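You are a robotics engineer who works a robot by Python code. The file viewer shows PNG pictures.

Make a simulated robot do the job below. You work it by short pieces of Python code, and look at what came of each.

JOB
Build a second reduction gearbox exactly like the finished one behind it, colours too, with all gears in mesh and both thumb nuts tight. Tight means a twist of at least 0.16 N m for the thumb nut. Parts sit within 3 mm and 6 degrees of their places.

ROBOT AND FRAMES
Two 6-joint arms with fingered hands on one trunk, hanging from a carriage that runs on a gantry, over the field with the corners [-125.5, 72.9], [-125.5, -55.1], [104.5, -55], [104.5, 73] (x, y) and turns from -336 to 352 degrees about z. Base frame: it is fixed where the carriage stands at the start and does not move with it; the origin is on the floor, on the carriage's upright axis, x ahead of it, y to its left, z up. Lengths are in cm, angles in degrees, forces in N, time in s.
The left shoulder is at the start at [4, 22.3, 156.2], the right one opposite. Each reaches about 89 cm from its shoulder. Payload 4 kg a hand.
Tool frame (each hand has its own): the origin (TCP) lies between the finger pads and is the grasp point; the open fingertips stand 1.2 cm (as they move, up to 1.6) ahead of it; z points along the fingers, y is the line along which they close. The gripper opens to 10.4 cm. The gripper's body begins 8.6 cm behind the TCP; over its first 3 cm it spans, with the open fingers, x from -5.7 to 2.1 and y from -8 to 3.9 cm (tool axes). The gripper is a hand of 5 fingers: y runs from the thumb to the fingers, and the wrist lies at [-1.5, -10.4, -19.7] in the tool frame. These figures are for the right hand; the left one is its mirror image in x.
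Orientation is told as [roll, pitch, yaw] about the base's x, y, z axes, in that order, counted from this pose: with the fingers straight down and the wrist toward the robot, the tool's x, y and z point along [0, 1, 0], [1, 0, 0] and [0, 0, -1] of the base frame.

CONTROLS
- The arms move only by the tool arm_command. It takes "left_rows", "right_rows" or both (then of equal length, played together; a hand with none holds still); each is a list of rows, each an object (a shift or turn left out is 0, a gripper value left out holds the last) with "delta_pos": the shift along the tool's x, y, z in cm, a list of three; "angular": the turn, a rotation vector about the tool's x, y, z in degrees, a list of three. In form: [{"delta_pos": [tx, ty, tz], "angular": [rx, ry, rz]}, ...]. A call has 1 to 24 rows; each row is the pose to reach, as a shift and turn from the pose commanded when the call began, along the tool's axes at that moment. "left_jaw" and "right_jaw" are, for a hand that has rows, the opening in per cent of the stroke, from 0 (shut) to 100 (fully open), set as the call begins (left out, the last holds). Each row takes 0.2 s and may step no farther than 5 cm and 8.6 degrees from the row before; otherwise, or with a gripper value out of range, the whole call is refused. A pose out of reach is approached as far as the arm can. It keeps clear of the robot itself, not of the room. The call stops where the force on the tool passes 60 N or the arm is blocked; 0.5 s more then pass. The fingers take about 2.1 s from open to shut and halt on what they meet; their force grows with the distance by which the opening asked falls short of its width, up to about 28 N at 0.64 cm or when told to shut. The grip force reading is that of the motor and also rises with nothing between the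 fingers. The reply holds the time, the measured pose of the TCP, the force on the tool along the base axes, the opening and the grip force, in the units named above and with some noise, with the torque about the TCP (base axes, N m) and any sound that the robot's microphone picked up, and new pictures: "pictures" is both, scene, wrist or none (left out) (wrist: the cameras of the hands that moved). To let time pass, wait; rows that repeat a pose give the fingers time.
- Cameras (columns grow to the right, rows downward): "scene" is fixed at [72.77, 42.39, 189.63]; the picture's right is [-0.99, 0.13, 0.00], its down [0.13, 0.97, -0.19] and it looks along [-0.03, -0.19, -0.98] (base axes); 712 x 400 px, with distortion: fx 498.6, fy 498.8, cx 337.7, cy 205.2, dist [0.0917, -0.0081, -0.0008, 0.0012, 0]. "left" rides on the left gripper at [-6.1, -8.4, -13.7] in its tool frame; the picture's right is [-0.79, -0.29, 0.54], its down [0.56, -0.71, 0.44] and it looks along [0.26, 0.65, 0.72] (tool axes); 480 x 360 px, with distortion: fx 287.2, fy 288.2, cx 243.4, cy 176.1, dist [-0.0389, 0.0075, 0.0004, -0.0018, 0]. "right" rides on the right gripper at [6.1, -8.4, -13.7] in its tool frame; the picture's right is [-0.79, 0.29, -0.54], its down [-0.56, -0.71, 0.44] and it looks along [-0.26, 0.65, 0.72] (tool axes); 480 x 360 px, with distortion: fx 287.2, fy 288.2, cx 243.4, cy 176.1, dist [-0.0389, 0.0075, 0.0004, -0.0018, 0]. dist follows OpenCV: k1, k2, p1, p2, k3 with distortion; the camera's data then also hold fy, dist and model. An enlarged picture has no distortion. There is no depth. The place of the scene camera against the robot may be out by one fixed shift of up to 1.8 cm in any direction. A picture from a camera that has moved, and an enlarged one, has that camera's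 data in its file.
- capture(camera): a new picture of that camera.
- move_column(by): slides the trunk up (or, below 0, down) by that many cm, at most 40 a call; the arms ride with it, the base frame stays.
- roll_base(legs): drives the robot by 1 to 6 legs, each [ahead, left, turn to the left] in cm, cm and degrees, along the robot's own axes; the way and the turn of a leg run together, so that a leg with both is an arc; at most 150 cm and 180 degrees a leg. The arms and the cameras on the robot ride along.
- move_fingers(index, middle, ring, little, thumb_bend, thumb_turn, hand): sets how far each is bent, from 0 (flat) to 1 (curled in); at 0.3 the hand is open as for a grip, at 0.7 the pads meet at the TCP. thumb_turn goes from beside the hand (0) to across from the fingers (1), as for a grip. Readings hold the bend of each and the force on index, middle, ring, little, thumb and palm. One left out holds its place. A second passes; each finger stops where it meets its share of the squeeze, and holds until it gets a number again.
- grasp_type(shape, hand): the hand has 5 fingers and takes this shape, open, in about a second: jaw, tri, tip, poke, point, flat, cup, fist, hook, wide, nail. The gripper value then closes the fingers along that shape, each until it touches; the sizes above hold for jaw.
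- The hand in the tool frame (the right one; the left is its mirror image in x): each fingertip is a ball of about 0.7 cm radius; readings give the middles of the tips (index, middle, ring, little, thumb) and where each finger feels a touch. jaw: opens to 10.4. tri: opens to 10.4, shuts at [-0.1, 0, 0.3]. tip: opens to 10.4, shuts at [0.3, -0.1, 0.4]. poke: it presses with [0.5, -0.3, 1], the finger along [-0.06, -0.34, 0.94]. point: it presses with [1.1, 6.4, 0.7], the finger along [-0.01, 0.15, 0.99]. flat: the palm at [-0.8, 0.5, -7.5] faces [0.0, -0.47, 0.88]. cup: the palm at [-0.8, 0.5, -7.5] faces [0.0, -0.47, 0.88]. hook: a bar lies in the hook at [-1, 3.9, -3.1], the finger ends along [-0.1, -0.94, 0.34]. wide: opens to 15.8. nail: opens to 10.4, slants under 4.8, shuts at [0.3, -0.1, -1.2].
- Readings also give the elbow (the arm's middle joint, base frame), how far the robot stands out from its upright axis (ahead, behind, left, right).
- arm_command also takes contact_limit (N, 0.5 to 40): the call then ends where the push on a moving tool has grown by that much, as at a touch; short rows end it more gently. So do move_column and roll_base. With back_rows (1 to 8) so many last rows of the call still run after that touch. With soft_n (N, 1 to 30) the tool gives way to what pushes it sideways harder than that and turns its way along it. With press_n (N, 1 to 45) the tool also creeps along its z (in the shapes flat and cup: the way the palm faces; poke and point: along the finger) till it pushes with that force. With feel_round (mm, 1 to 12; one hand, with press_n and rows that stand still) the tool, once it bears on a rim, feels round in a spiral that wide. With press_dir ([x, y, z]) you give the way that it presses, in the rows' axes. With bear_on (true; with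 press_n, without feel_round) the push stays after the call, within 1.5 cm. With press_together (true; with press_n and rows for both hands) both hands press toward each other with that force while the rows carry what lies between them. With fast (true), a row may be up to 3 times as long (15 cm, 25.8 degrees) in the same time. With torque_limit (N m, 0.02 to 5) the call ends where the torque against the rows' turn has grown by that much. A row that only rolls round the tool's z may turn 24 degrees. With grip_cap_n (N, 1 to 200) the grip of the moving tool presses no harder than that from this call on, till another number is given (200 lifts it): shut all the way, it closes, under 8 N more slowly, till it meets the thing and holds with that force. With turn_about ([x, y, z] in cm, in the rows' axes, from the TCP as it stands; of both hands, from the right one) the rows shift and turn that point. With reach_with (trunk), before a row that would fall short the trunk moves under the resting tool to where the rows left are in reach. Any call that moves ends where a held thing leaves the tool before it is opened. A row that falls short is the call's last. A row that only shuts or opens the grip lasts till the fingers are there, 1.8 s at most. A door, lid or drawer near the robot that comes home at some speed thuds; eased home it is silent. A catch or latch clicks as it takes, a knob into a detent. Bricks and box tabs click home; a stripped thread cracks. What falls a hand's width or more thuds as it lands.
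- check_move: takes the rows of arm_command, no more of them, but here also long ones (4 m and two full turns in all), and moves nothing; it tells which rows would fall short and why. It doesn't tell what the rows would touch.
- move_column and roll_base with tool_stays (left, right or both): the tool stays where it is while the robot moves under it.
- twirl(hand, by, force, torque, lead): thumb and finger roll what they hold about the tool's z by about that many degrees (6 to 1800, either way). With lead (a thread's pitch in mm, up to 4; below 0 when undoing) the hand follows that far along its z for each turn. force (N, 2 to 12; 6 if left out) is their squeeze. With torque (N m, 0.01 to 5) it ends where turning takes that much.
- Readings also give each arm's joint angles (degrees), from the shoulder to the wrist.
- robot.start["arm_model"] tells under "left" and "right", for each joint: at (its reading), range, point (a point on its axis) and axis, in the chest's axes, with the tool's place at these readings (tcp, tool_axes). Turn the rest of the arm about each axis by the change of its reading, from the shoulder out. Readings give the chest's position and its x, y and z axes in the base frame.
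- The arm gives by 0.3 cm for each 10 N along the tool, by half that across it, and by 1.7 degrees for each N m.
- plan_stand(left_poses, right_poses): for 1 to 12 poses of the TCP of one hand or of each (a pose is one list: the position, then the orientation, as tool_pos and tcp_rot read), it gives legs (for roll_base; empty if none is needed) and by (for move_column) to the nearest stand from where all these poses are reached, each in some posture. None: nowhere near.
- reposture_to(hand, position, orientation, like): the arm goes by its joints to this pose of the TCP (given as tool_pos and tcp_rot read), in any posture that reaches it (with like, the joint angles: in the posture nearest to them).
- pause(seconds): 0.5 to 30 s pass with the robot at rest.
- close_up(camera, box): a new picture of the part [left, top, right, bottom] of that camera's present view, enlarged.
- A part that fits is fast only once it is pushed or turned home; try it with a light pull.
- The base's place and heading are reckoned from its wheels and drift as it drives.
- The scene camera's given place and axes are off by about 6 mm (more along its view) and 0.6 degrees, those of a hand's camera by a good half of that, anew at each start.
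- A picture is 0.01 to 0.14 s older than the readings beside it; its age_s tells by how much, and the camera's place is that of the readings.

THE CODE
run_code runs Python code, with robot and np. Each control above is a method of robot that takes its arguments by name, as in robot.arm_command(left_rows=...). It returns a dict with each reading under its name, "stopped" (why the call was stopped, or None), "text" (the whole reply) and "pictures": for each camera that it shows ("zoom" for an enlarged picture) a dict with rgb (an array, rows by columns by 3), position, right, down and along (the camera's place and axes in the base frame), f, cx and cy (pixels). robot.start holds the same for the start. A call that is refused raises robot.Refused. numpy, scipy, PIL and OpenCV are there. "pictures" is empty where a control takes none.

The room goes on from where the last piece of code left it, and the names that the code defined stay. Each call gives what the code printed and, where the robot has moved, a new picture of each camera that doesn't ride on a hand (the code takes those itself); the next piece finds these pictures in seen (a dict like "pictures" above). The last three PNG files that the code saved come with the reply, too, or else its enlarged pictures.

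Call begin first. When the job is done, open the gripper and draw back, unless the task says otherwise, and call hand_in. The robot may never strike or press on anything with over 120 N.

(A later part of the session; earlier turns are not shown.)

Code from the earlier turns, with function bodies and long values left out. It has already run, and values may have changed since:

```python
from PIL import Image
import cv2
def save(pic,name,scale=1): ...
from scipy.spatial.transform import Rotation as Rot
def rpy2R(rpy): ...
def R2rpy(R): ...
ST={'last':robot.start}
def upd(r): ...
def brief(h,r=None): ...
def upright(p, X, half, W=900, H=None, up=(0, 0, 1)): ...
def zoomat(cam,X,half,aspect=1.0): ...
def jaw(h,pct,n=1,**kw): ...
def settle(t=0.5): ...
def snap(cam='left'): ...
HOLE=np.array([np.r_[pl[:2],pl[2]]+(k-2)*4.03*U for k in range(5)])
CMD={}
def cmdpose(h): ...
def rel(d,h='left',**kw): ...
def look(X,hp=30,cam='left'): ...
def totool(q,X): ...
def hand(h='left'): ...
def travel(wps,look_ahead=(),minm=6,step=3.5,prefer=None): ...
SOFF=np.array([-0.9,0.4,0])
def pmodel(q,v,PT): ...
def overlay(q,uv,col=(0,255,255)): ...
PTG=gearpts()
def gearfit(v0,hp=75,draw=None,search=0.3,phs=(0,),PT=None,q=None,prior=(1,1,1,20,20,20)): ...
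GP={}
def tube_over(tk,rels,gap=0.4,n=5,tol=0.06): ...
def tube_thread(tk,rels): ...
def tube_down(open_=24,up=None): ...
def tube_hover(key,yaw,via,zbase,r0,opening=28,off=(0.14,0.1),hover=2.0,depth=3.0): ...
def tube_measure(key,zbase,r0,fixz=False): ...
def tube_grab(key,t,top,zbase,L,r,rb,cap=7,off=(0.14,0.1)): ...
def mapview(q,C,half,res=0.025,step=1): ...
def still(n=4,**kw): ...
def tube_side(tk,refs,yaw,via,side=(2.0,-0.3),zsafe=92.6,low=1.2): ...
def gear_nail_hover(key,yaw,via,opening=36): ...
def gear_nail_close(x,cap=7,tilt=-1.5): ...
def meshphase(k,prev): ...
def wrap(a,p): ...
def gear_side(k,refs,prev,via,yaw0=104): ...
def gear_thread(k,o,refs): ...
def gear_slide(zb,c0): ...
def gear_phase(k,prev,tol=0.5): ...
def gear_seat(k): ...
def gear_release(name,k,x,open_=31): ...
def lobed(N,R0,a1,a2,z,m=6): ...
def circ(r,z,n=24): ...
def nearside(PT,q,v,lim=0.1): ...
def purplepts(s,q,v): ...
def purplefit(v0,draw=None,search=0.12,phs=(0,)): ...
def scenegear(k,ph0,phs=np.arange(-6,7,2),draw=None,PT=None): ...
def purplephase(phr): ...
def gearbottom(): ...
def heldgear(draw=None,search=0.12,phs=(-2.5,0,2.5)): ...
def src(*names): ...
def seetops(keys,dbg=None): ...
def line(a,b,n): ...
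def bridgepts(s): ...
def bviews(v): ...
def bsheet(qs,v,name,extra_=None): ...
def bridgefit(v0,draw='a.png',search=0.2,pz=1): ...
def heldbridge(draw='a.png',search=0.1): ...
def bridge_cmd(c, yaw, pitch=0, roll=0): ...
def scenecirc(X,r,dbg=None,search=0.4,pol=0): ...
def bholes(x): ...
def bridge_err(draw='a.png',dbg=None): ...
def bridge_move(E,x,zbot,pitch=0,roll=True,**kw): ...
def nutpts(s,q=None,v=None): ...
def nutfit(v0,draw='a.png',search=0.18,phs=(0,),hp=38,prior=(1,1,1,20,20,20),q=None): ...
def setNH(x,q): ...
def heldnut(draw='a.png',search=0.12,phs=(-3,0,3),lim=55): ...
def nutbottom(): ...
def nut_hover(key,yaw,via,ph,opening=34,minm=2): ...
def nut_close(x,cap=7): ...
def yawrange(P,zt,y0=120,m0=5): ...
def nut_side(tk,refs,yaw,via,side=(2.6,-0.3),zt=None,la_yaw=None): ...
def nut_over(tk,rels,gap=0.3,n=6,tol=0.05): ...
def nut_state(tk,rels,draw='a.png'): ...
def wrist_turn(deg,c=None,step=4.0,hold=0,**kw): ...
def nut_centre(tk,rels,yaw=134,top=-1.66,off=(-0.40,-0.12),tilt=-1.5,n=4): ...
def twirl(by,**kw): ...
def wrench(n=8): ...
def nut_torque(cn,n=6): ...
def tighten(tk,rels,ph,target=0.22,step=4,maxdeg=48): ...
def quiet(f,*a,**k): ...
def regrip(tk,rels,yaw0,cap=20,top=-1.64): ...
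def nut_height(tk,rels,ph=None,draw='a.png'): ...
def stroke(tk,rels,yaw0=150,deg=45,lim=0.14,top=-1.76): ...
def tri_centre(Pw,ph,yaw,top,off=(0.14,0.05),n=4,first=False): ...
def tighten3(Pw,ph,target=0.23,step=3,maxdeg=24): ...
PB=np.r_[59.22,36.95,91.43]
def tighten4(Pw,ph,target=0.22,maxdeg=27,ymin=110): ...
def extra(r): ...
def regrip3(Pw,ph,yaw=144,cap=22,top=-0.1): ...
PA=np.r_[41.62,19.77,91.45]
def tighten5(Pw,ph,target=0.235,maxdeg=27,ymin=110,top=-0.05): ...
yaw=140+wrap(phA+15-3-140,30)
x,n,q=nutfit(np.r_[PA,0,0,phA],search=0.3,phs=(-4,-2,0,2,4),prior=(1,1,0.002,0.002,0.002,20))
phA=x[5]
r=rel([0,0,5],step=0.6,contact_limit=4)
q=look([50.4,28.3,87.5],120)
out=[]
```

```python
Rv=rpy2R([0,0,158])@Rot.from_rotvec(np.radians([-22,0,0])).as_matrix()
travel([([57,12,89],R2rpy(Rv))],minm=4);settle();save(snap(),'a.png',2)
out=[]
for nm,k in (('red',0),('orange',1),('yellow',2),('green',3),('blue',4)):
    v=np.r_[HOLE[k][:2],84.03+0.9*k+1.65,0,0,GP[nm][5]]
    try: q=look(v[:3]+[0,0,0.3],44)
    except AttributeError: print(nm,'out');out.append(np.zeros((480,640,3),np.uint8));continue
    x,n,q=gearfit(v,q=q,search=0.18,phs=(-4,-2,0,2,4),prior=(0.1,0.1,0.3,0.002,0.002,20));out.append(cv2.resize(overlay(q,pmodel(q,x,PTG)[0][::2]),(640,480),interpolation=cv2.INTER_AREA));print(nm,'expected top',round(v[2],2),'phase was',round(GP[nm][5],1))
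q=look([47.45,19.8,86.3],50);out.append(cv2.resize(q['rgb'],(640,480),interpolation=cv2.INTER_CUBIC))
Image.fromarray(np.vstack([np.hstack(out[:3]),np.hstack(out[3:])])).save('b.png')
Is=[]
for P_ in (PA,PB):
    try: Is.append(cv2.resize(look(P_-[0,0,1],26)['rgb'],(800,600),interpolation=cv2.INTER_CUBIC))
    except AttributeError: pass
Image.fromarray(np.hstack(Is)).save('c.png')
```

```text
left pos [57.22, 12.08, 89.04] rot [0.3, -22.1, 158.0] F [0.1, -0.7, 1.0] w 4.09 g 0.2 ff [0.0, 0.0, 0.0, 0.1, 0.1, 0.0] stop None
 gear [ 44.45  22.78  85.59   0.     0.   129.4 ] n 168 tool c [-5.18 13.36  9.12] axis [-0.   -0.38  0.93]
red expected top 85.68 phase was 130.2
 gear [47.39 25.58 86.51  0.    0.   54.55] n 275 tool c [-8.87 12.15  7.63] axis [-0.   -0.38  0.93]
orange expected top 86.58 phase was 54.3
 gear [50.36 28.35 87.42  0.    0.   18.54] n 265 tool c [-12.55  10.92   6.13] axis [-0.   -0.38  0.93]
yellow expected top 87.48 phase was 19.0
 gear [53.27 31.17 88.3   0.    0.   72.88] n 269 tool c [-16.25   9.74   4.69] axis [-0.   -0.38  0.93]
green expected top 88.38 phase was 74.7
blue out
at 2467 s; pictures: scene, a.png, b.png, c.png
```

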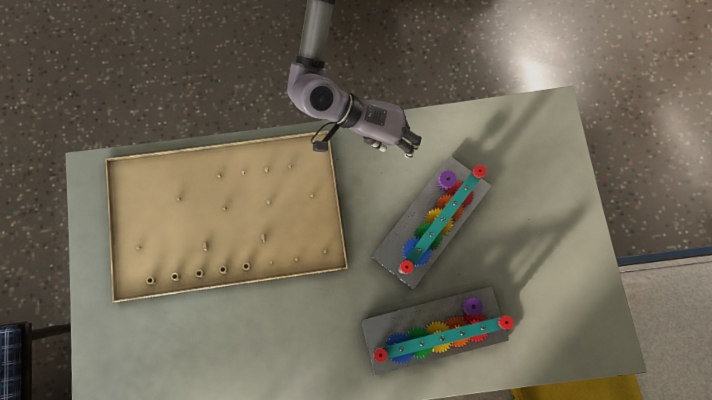

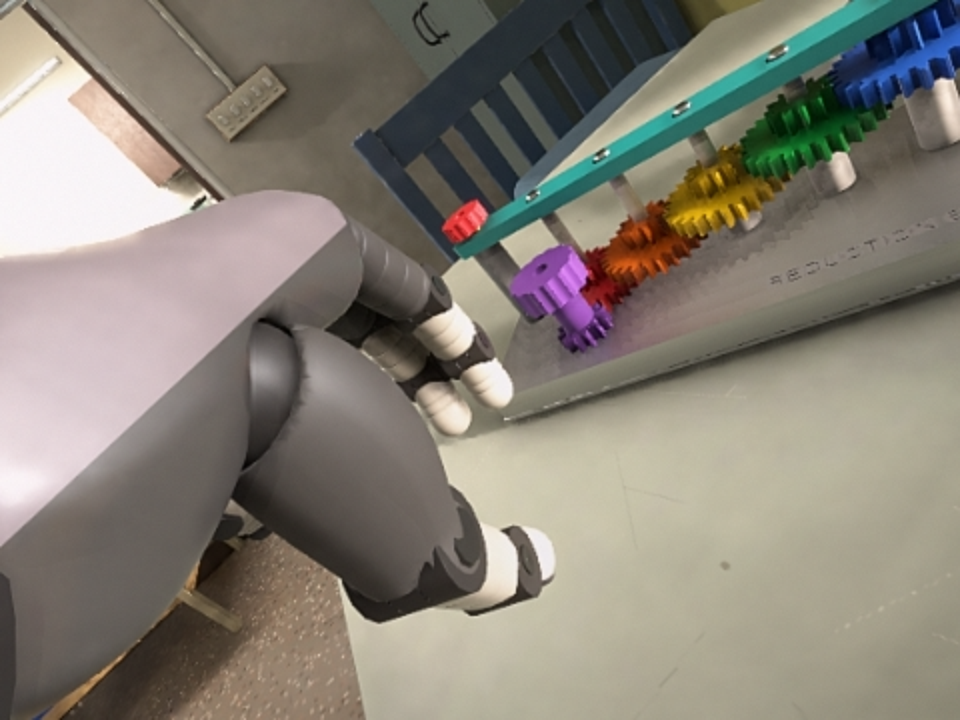

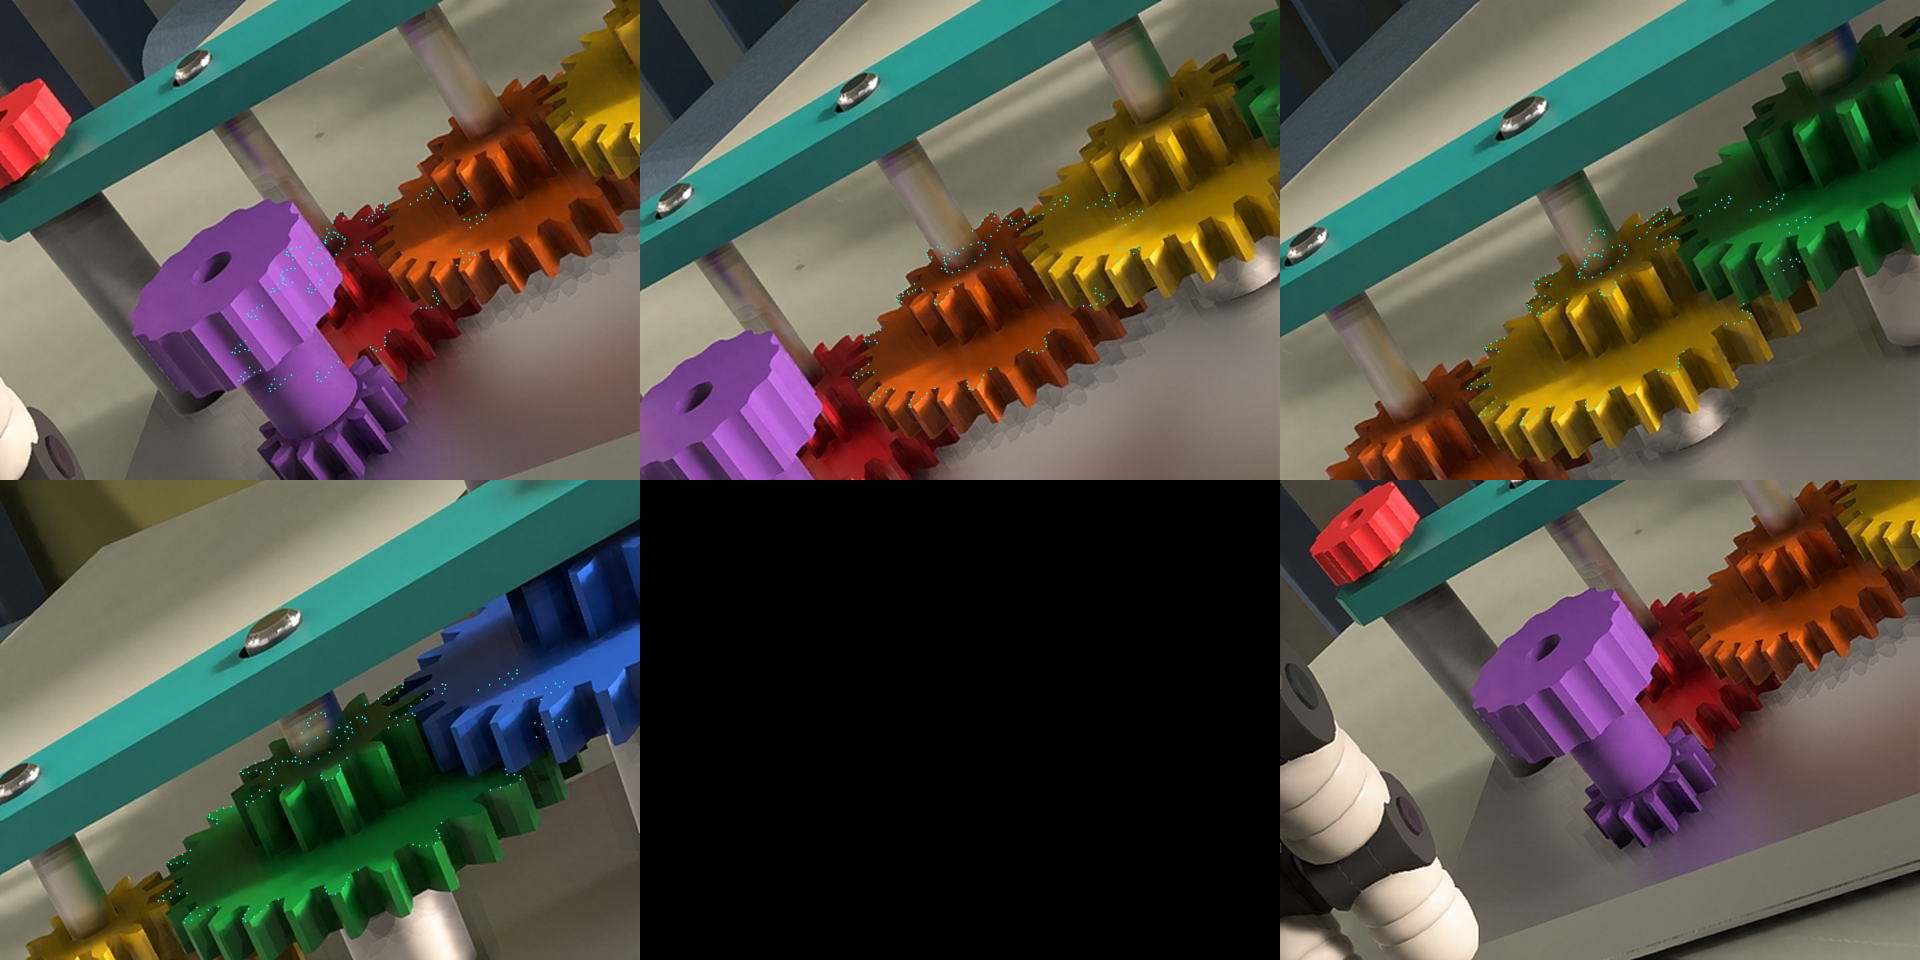

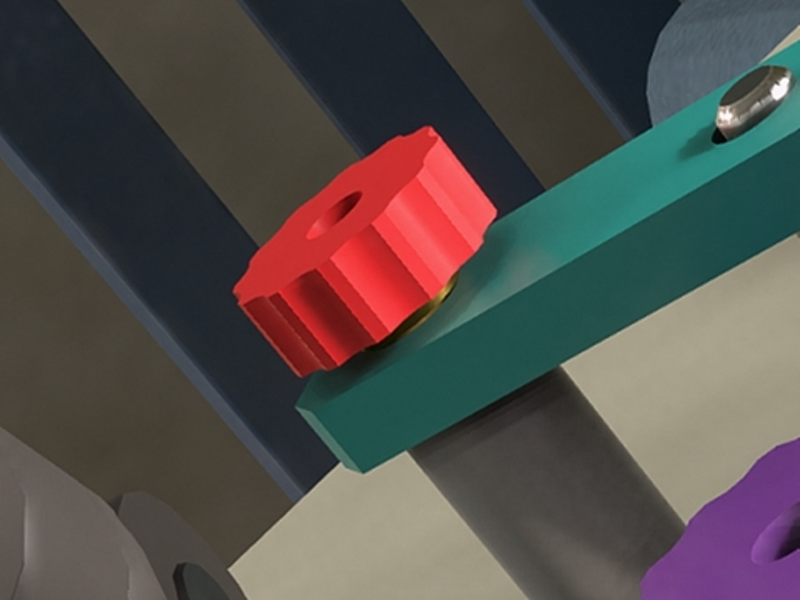

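```python
Rv=rpy2R([0,0,130])@Rot.from_rotvec(np.radians([-24,0,0])).as_matrix()
travel([([62,18,90],R2rpy(Rv))],minm=4);settle();save(snap(),'a.png',2)
v=np.r_[HOLE[4][:2],84.03+3.6+1.65,0,0,GP['blue'][5]];q=look(v[:3]+[0,0,0.3],44)
x,n,q=gearfit(v,q=q,search=0.18,phs=(-4,-2,0,2,4),prior=(0.1,0.1,0.3,0.002,0.002,20));print('expected',v[2],GP['blue'][5])
Is=[cv2.resize(q['rgb'],(800,600),interpolation=cv2.INTER_CUBIC),cv2.resize(look(PB-[0,0,1],26)['rgb'],(800,600),interpolation=cv2.INTER_CUBIC)]
Image.fromarray(np.hstack(Is)).save('b.png')
za=zoomat('scene',np.r_[50.4,28.3,88]+SOFF,15,1.3);zb=zoomat('scene',np.r_[54,51,88]+SOFF,15,1.3)
Image.fromarray(np.vstack([cv2.resize(z['rgb'],(1068,600),interpolation=cv2.INTER_CUBIC) for z in (za,zb)])).save('c.png')
```

```text
left pos [62.19, 17.99, 89.86] rot [0.1, -24.3, 129.9] F [-0.2, -0.6, 0.5] w 4.09 g 0.2 ff [0.0, 0.1, 0.1, 0.0, 0.0, 0.1] stop None
 gear [56.23 33.94 89.18  0.    0.   11.53] n 218 tool c [-5.63 14.33  7.29] axis [ 0.   -0.41  0.91]
expected 89.28 12.045003461964814
at 2469 s; pictures: scene, a.png, b.png, c.png
```

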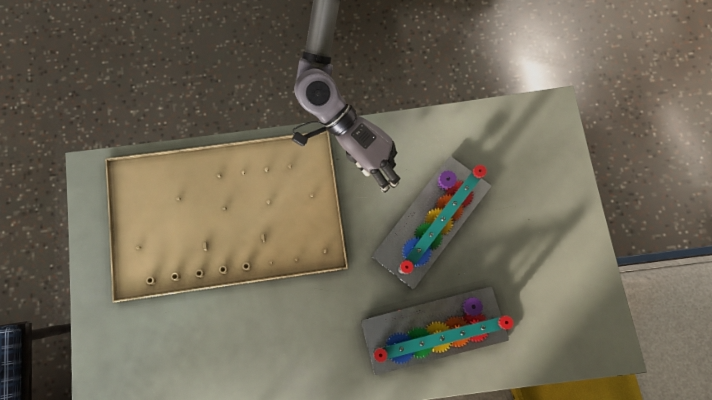

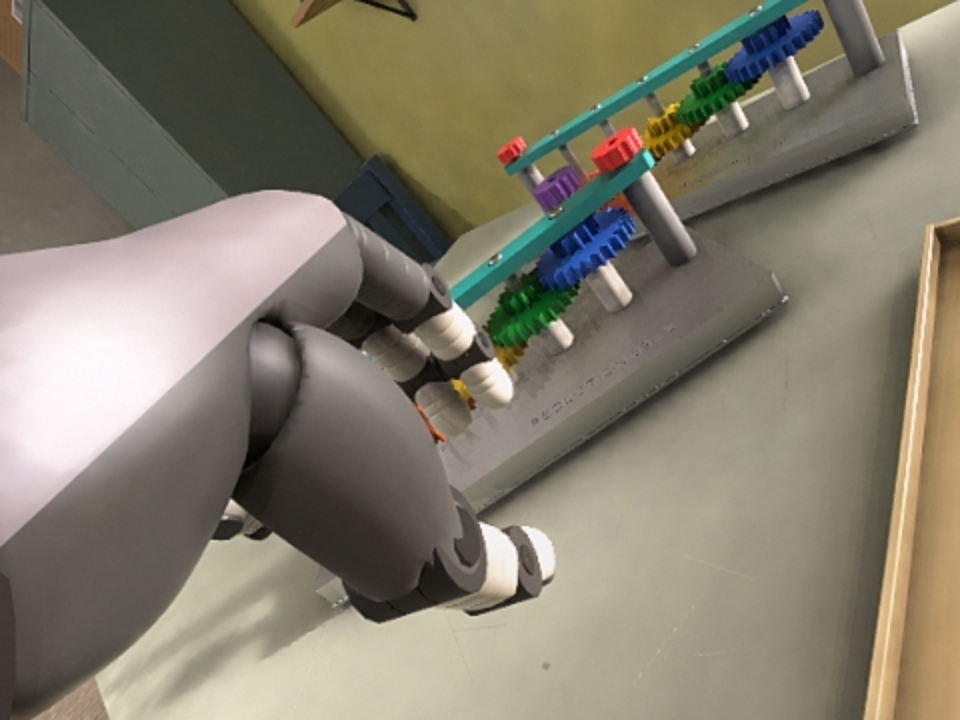

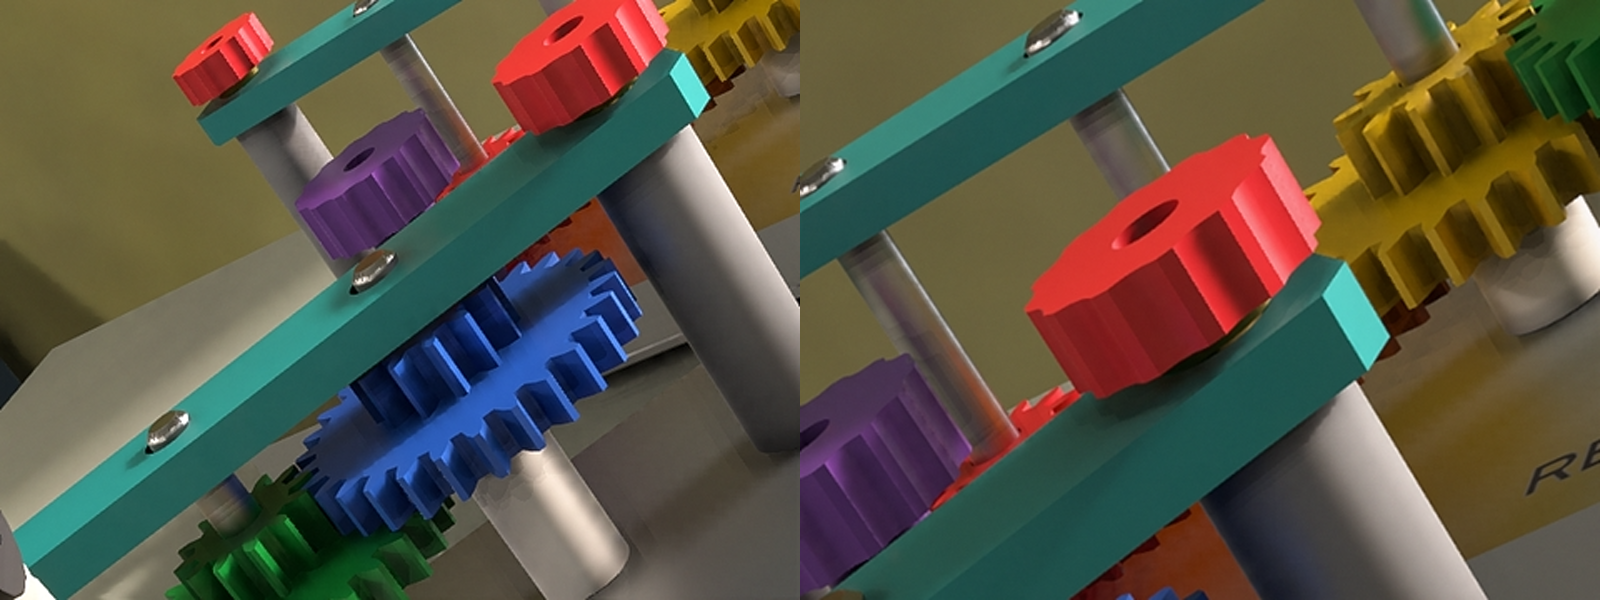

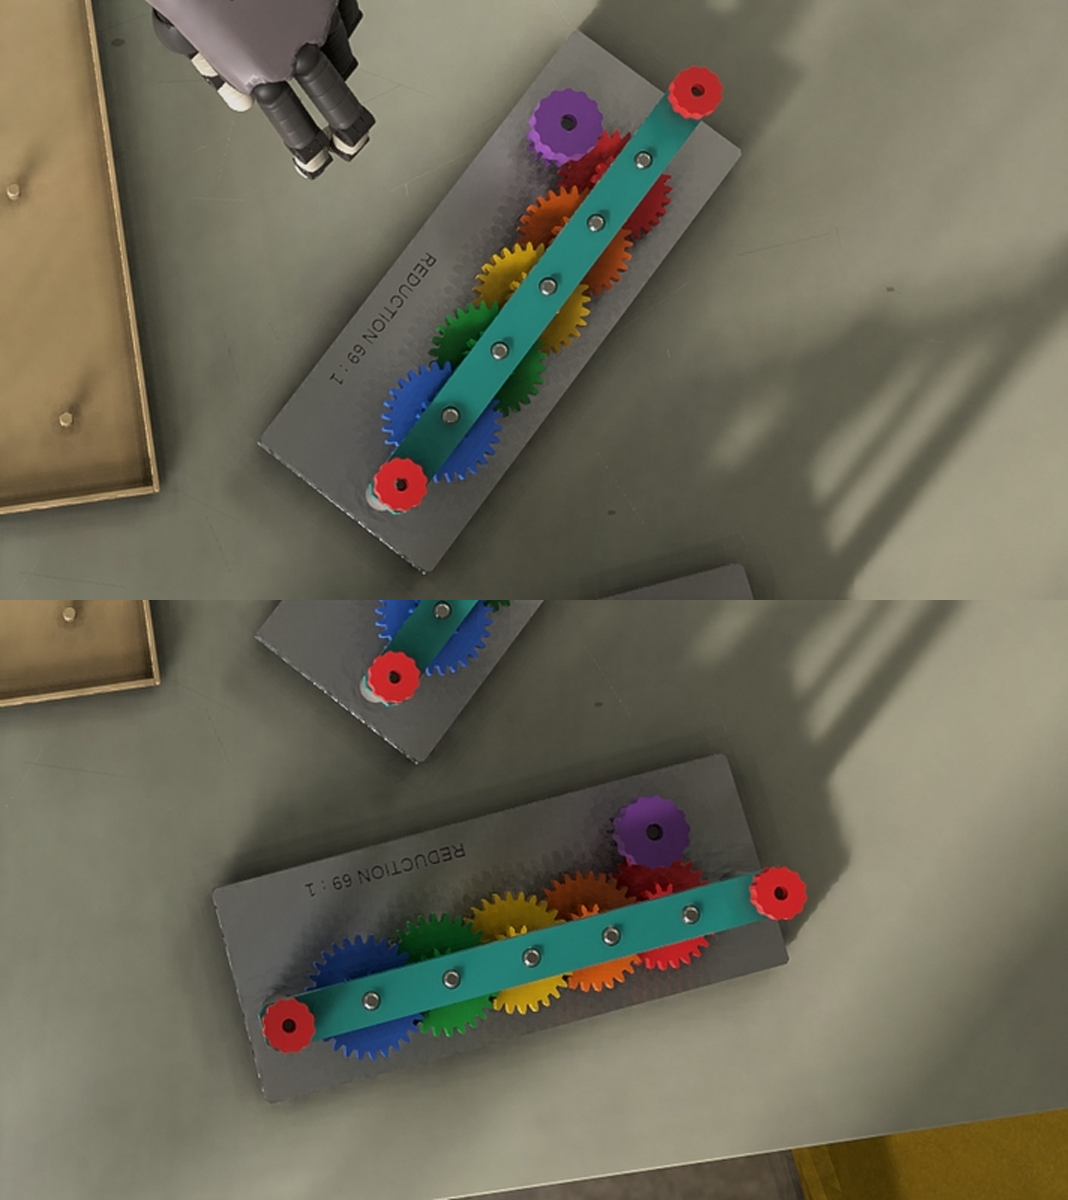

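```python
travel([([66,12,98],[0,0,120]),([76,0,104],[0,0,90])],minm=4)
upd(robot.grasp_type(shape='jaw',hand='left'));r=jaw('left',100,grip_cap_n=200);extra(r);settle(1);brief('left');hand()
za=zoomat('scene',np.r_[52,39,87]+SOFF,24,1.3);save(za,'a.png',2)
```

```text
trunk 162 margin 23.4
left pos [76.27, 0.33, 104.51] rot [-0.3, 0.0, 90.1] F [0.2, 0.3, -0.1] w 4.09 g 0.0 ff [0.0, 0.0, 0.1, 0.0, 0.0, 0.1] stop None
left pos [76.25, 0.32, 104.49] rot [-0.4, 0.2, 90.2] F [-0.26, -0.08, 0.25] w 9.62 g 0.1 ff [0.1, 0.1, 0.0, 0.0, 0.1, 0.0] stop None
tips [[-1.01, 5.37, 0.39], [1.02, 5.9, 0.39]] [-0.02, -5.85, 0.07] touch None ff [0.1, 0.1, 0.0, 0.0, 0.1, 0.0] F [-0.26, -0.08, 0.25]
at 2478 s; pictures: scene, a.png
```

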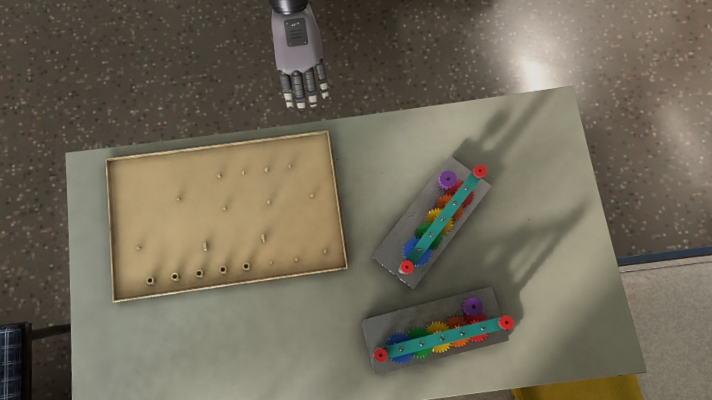

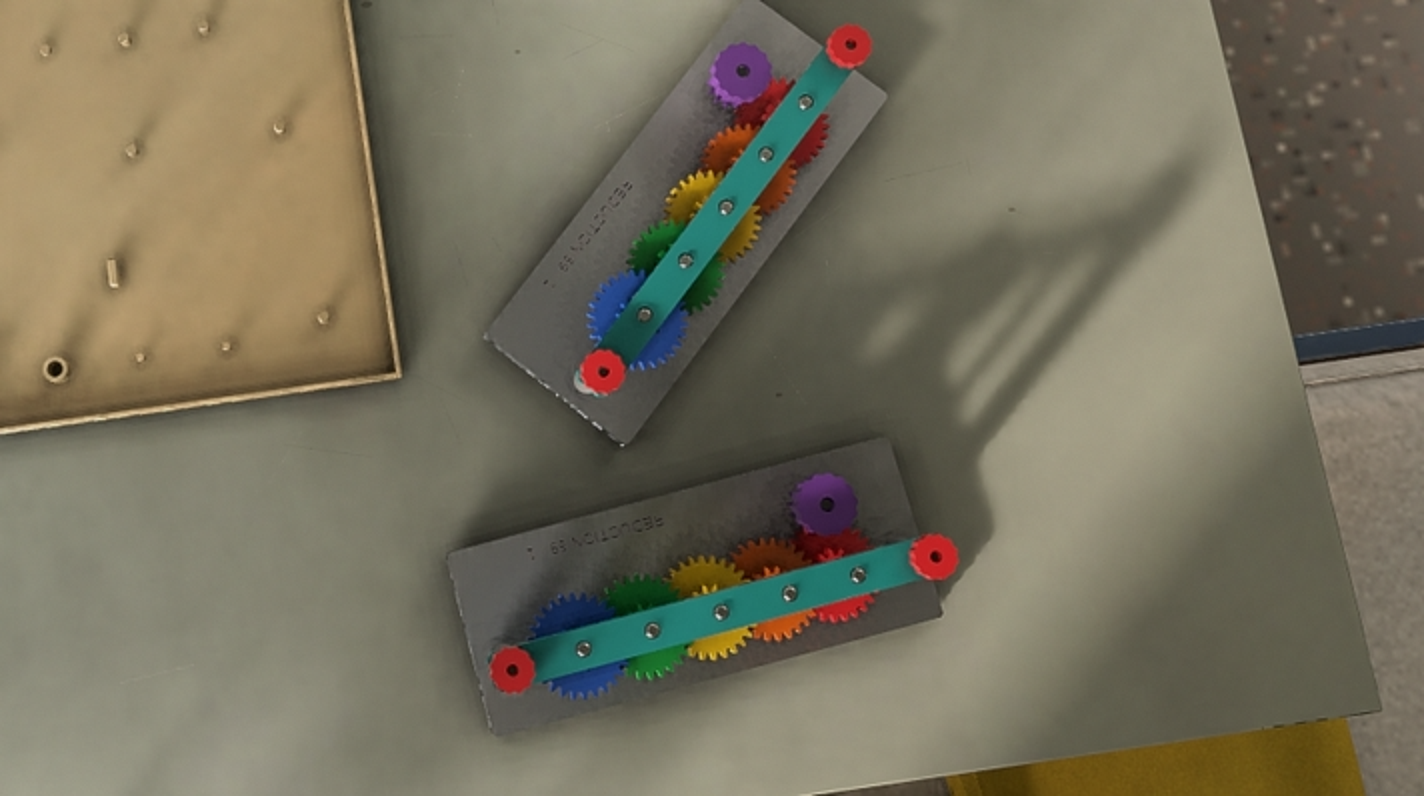

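Request:
hand_in()

```text
Handed in.
```

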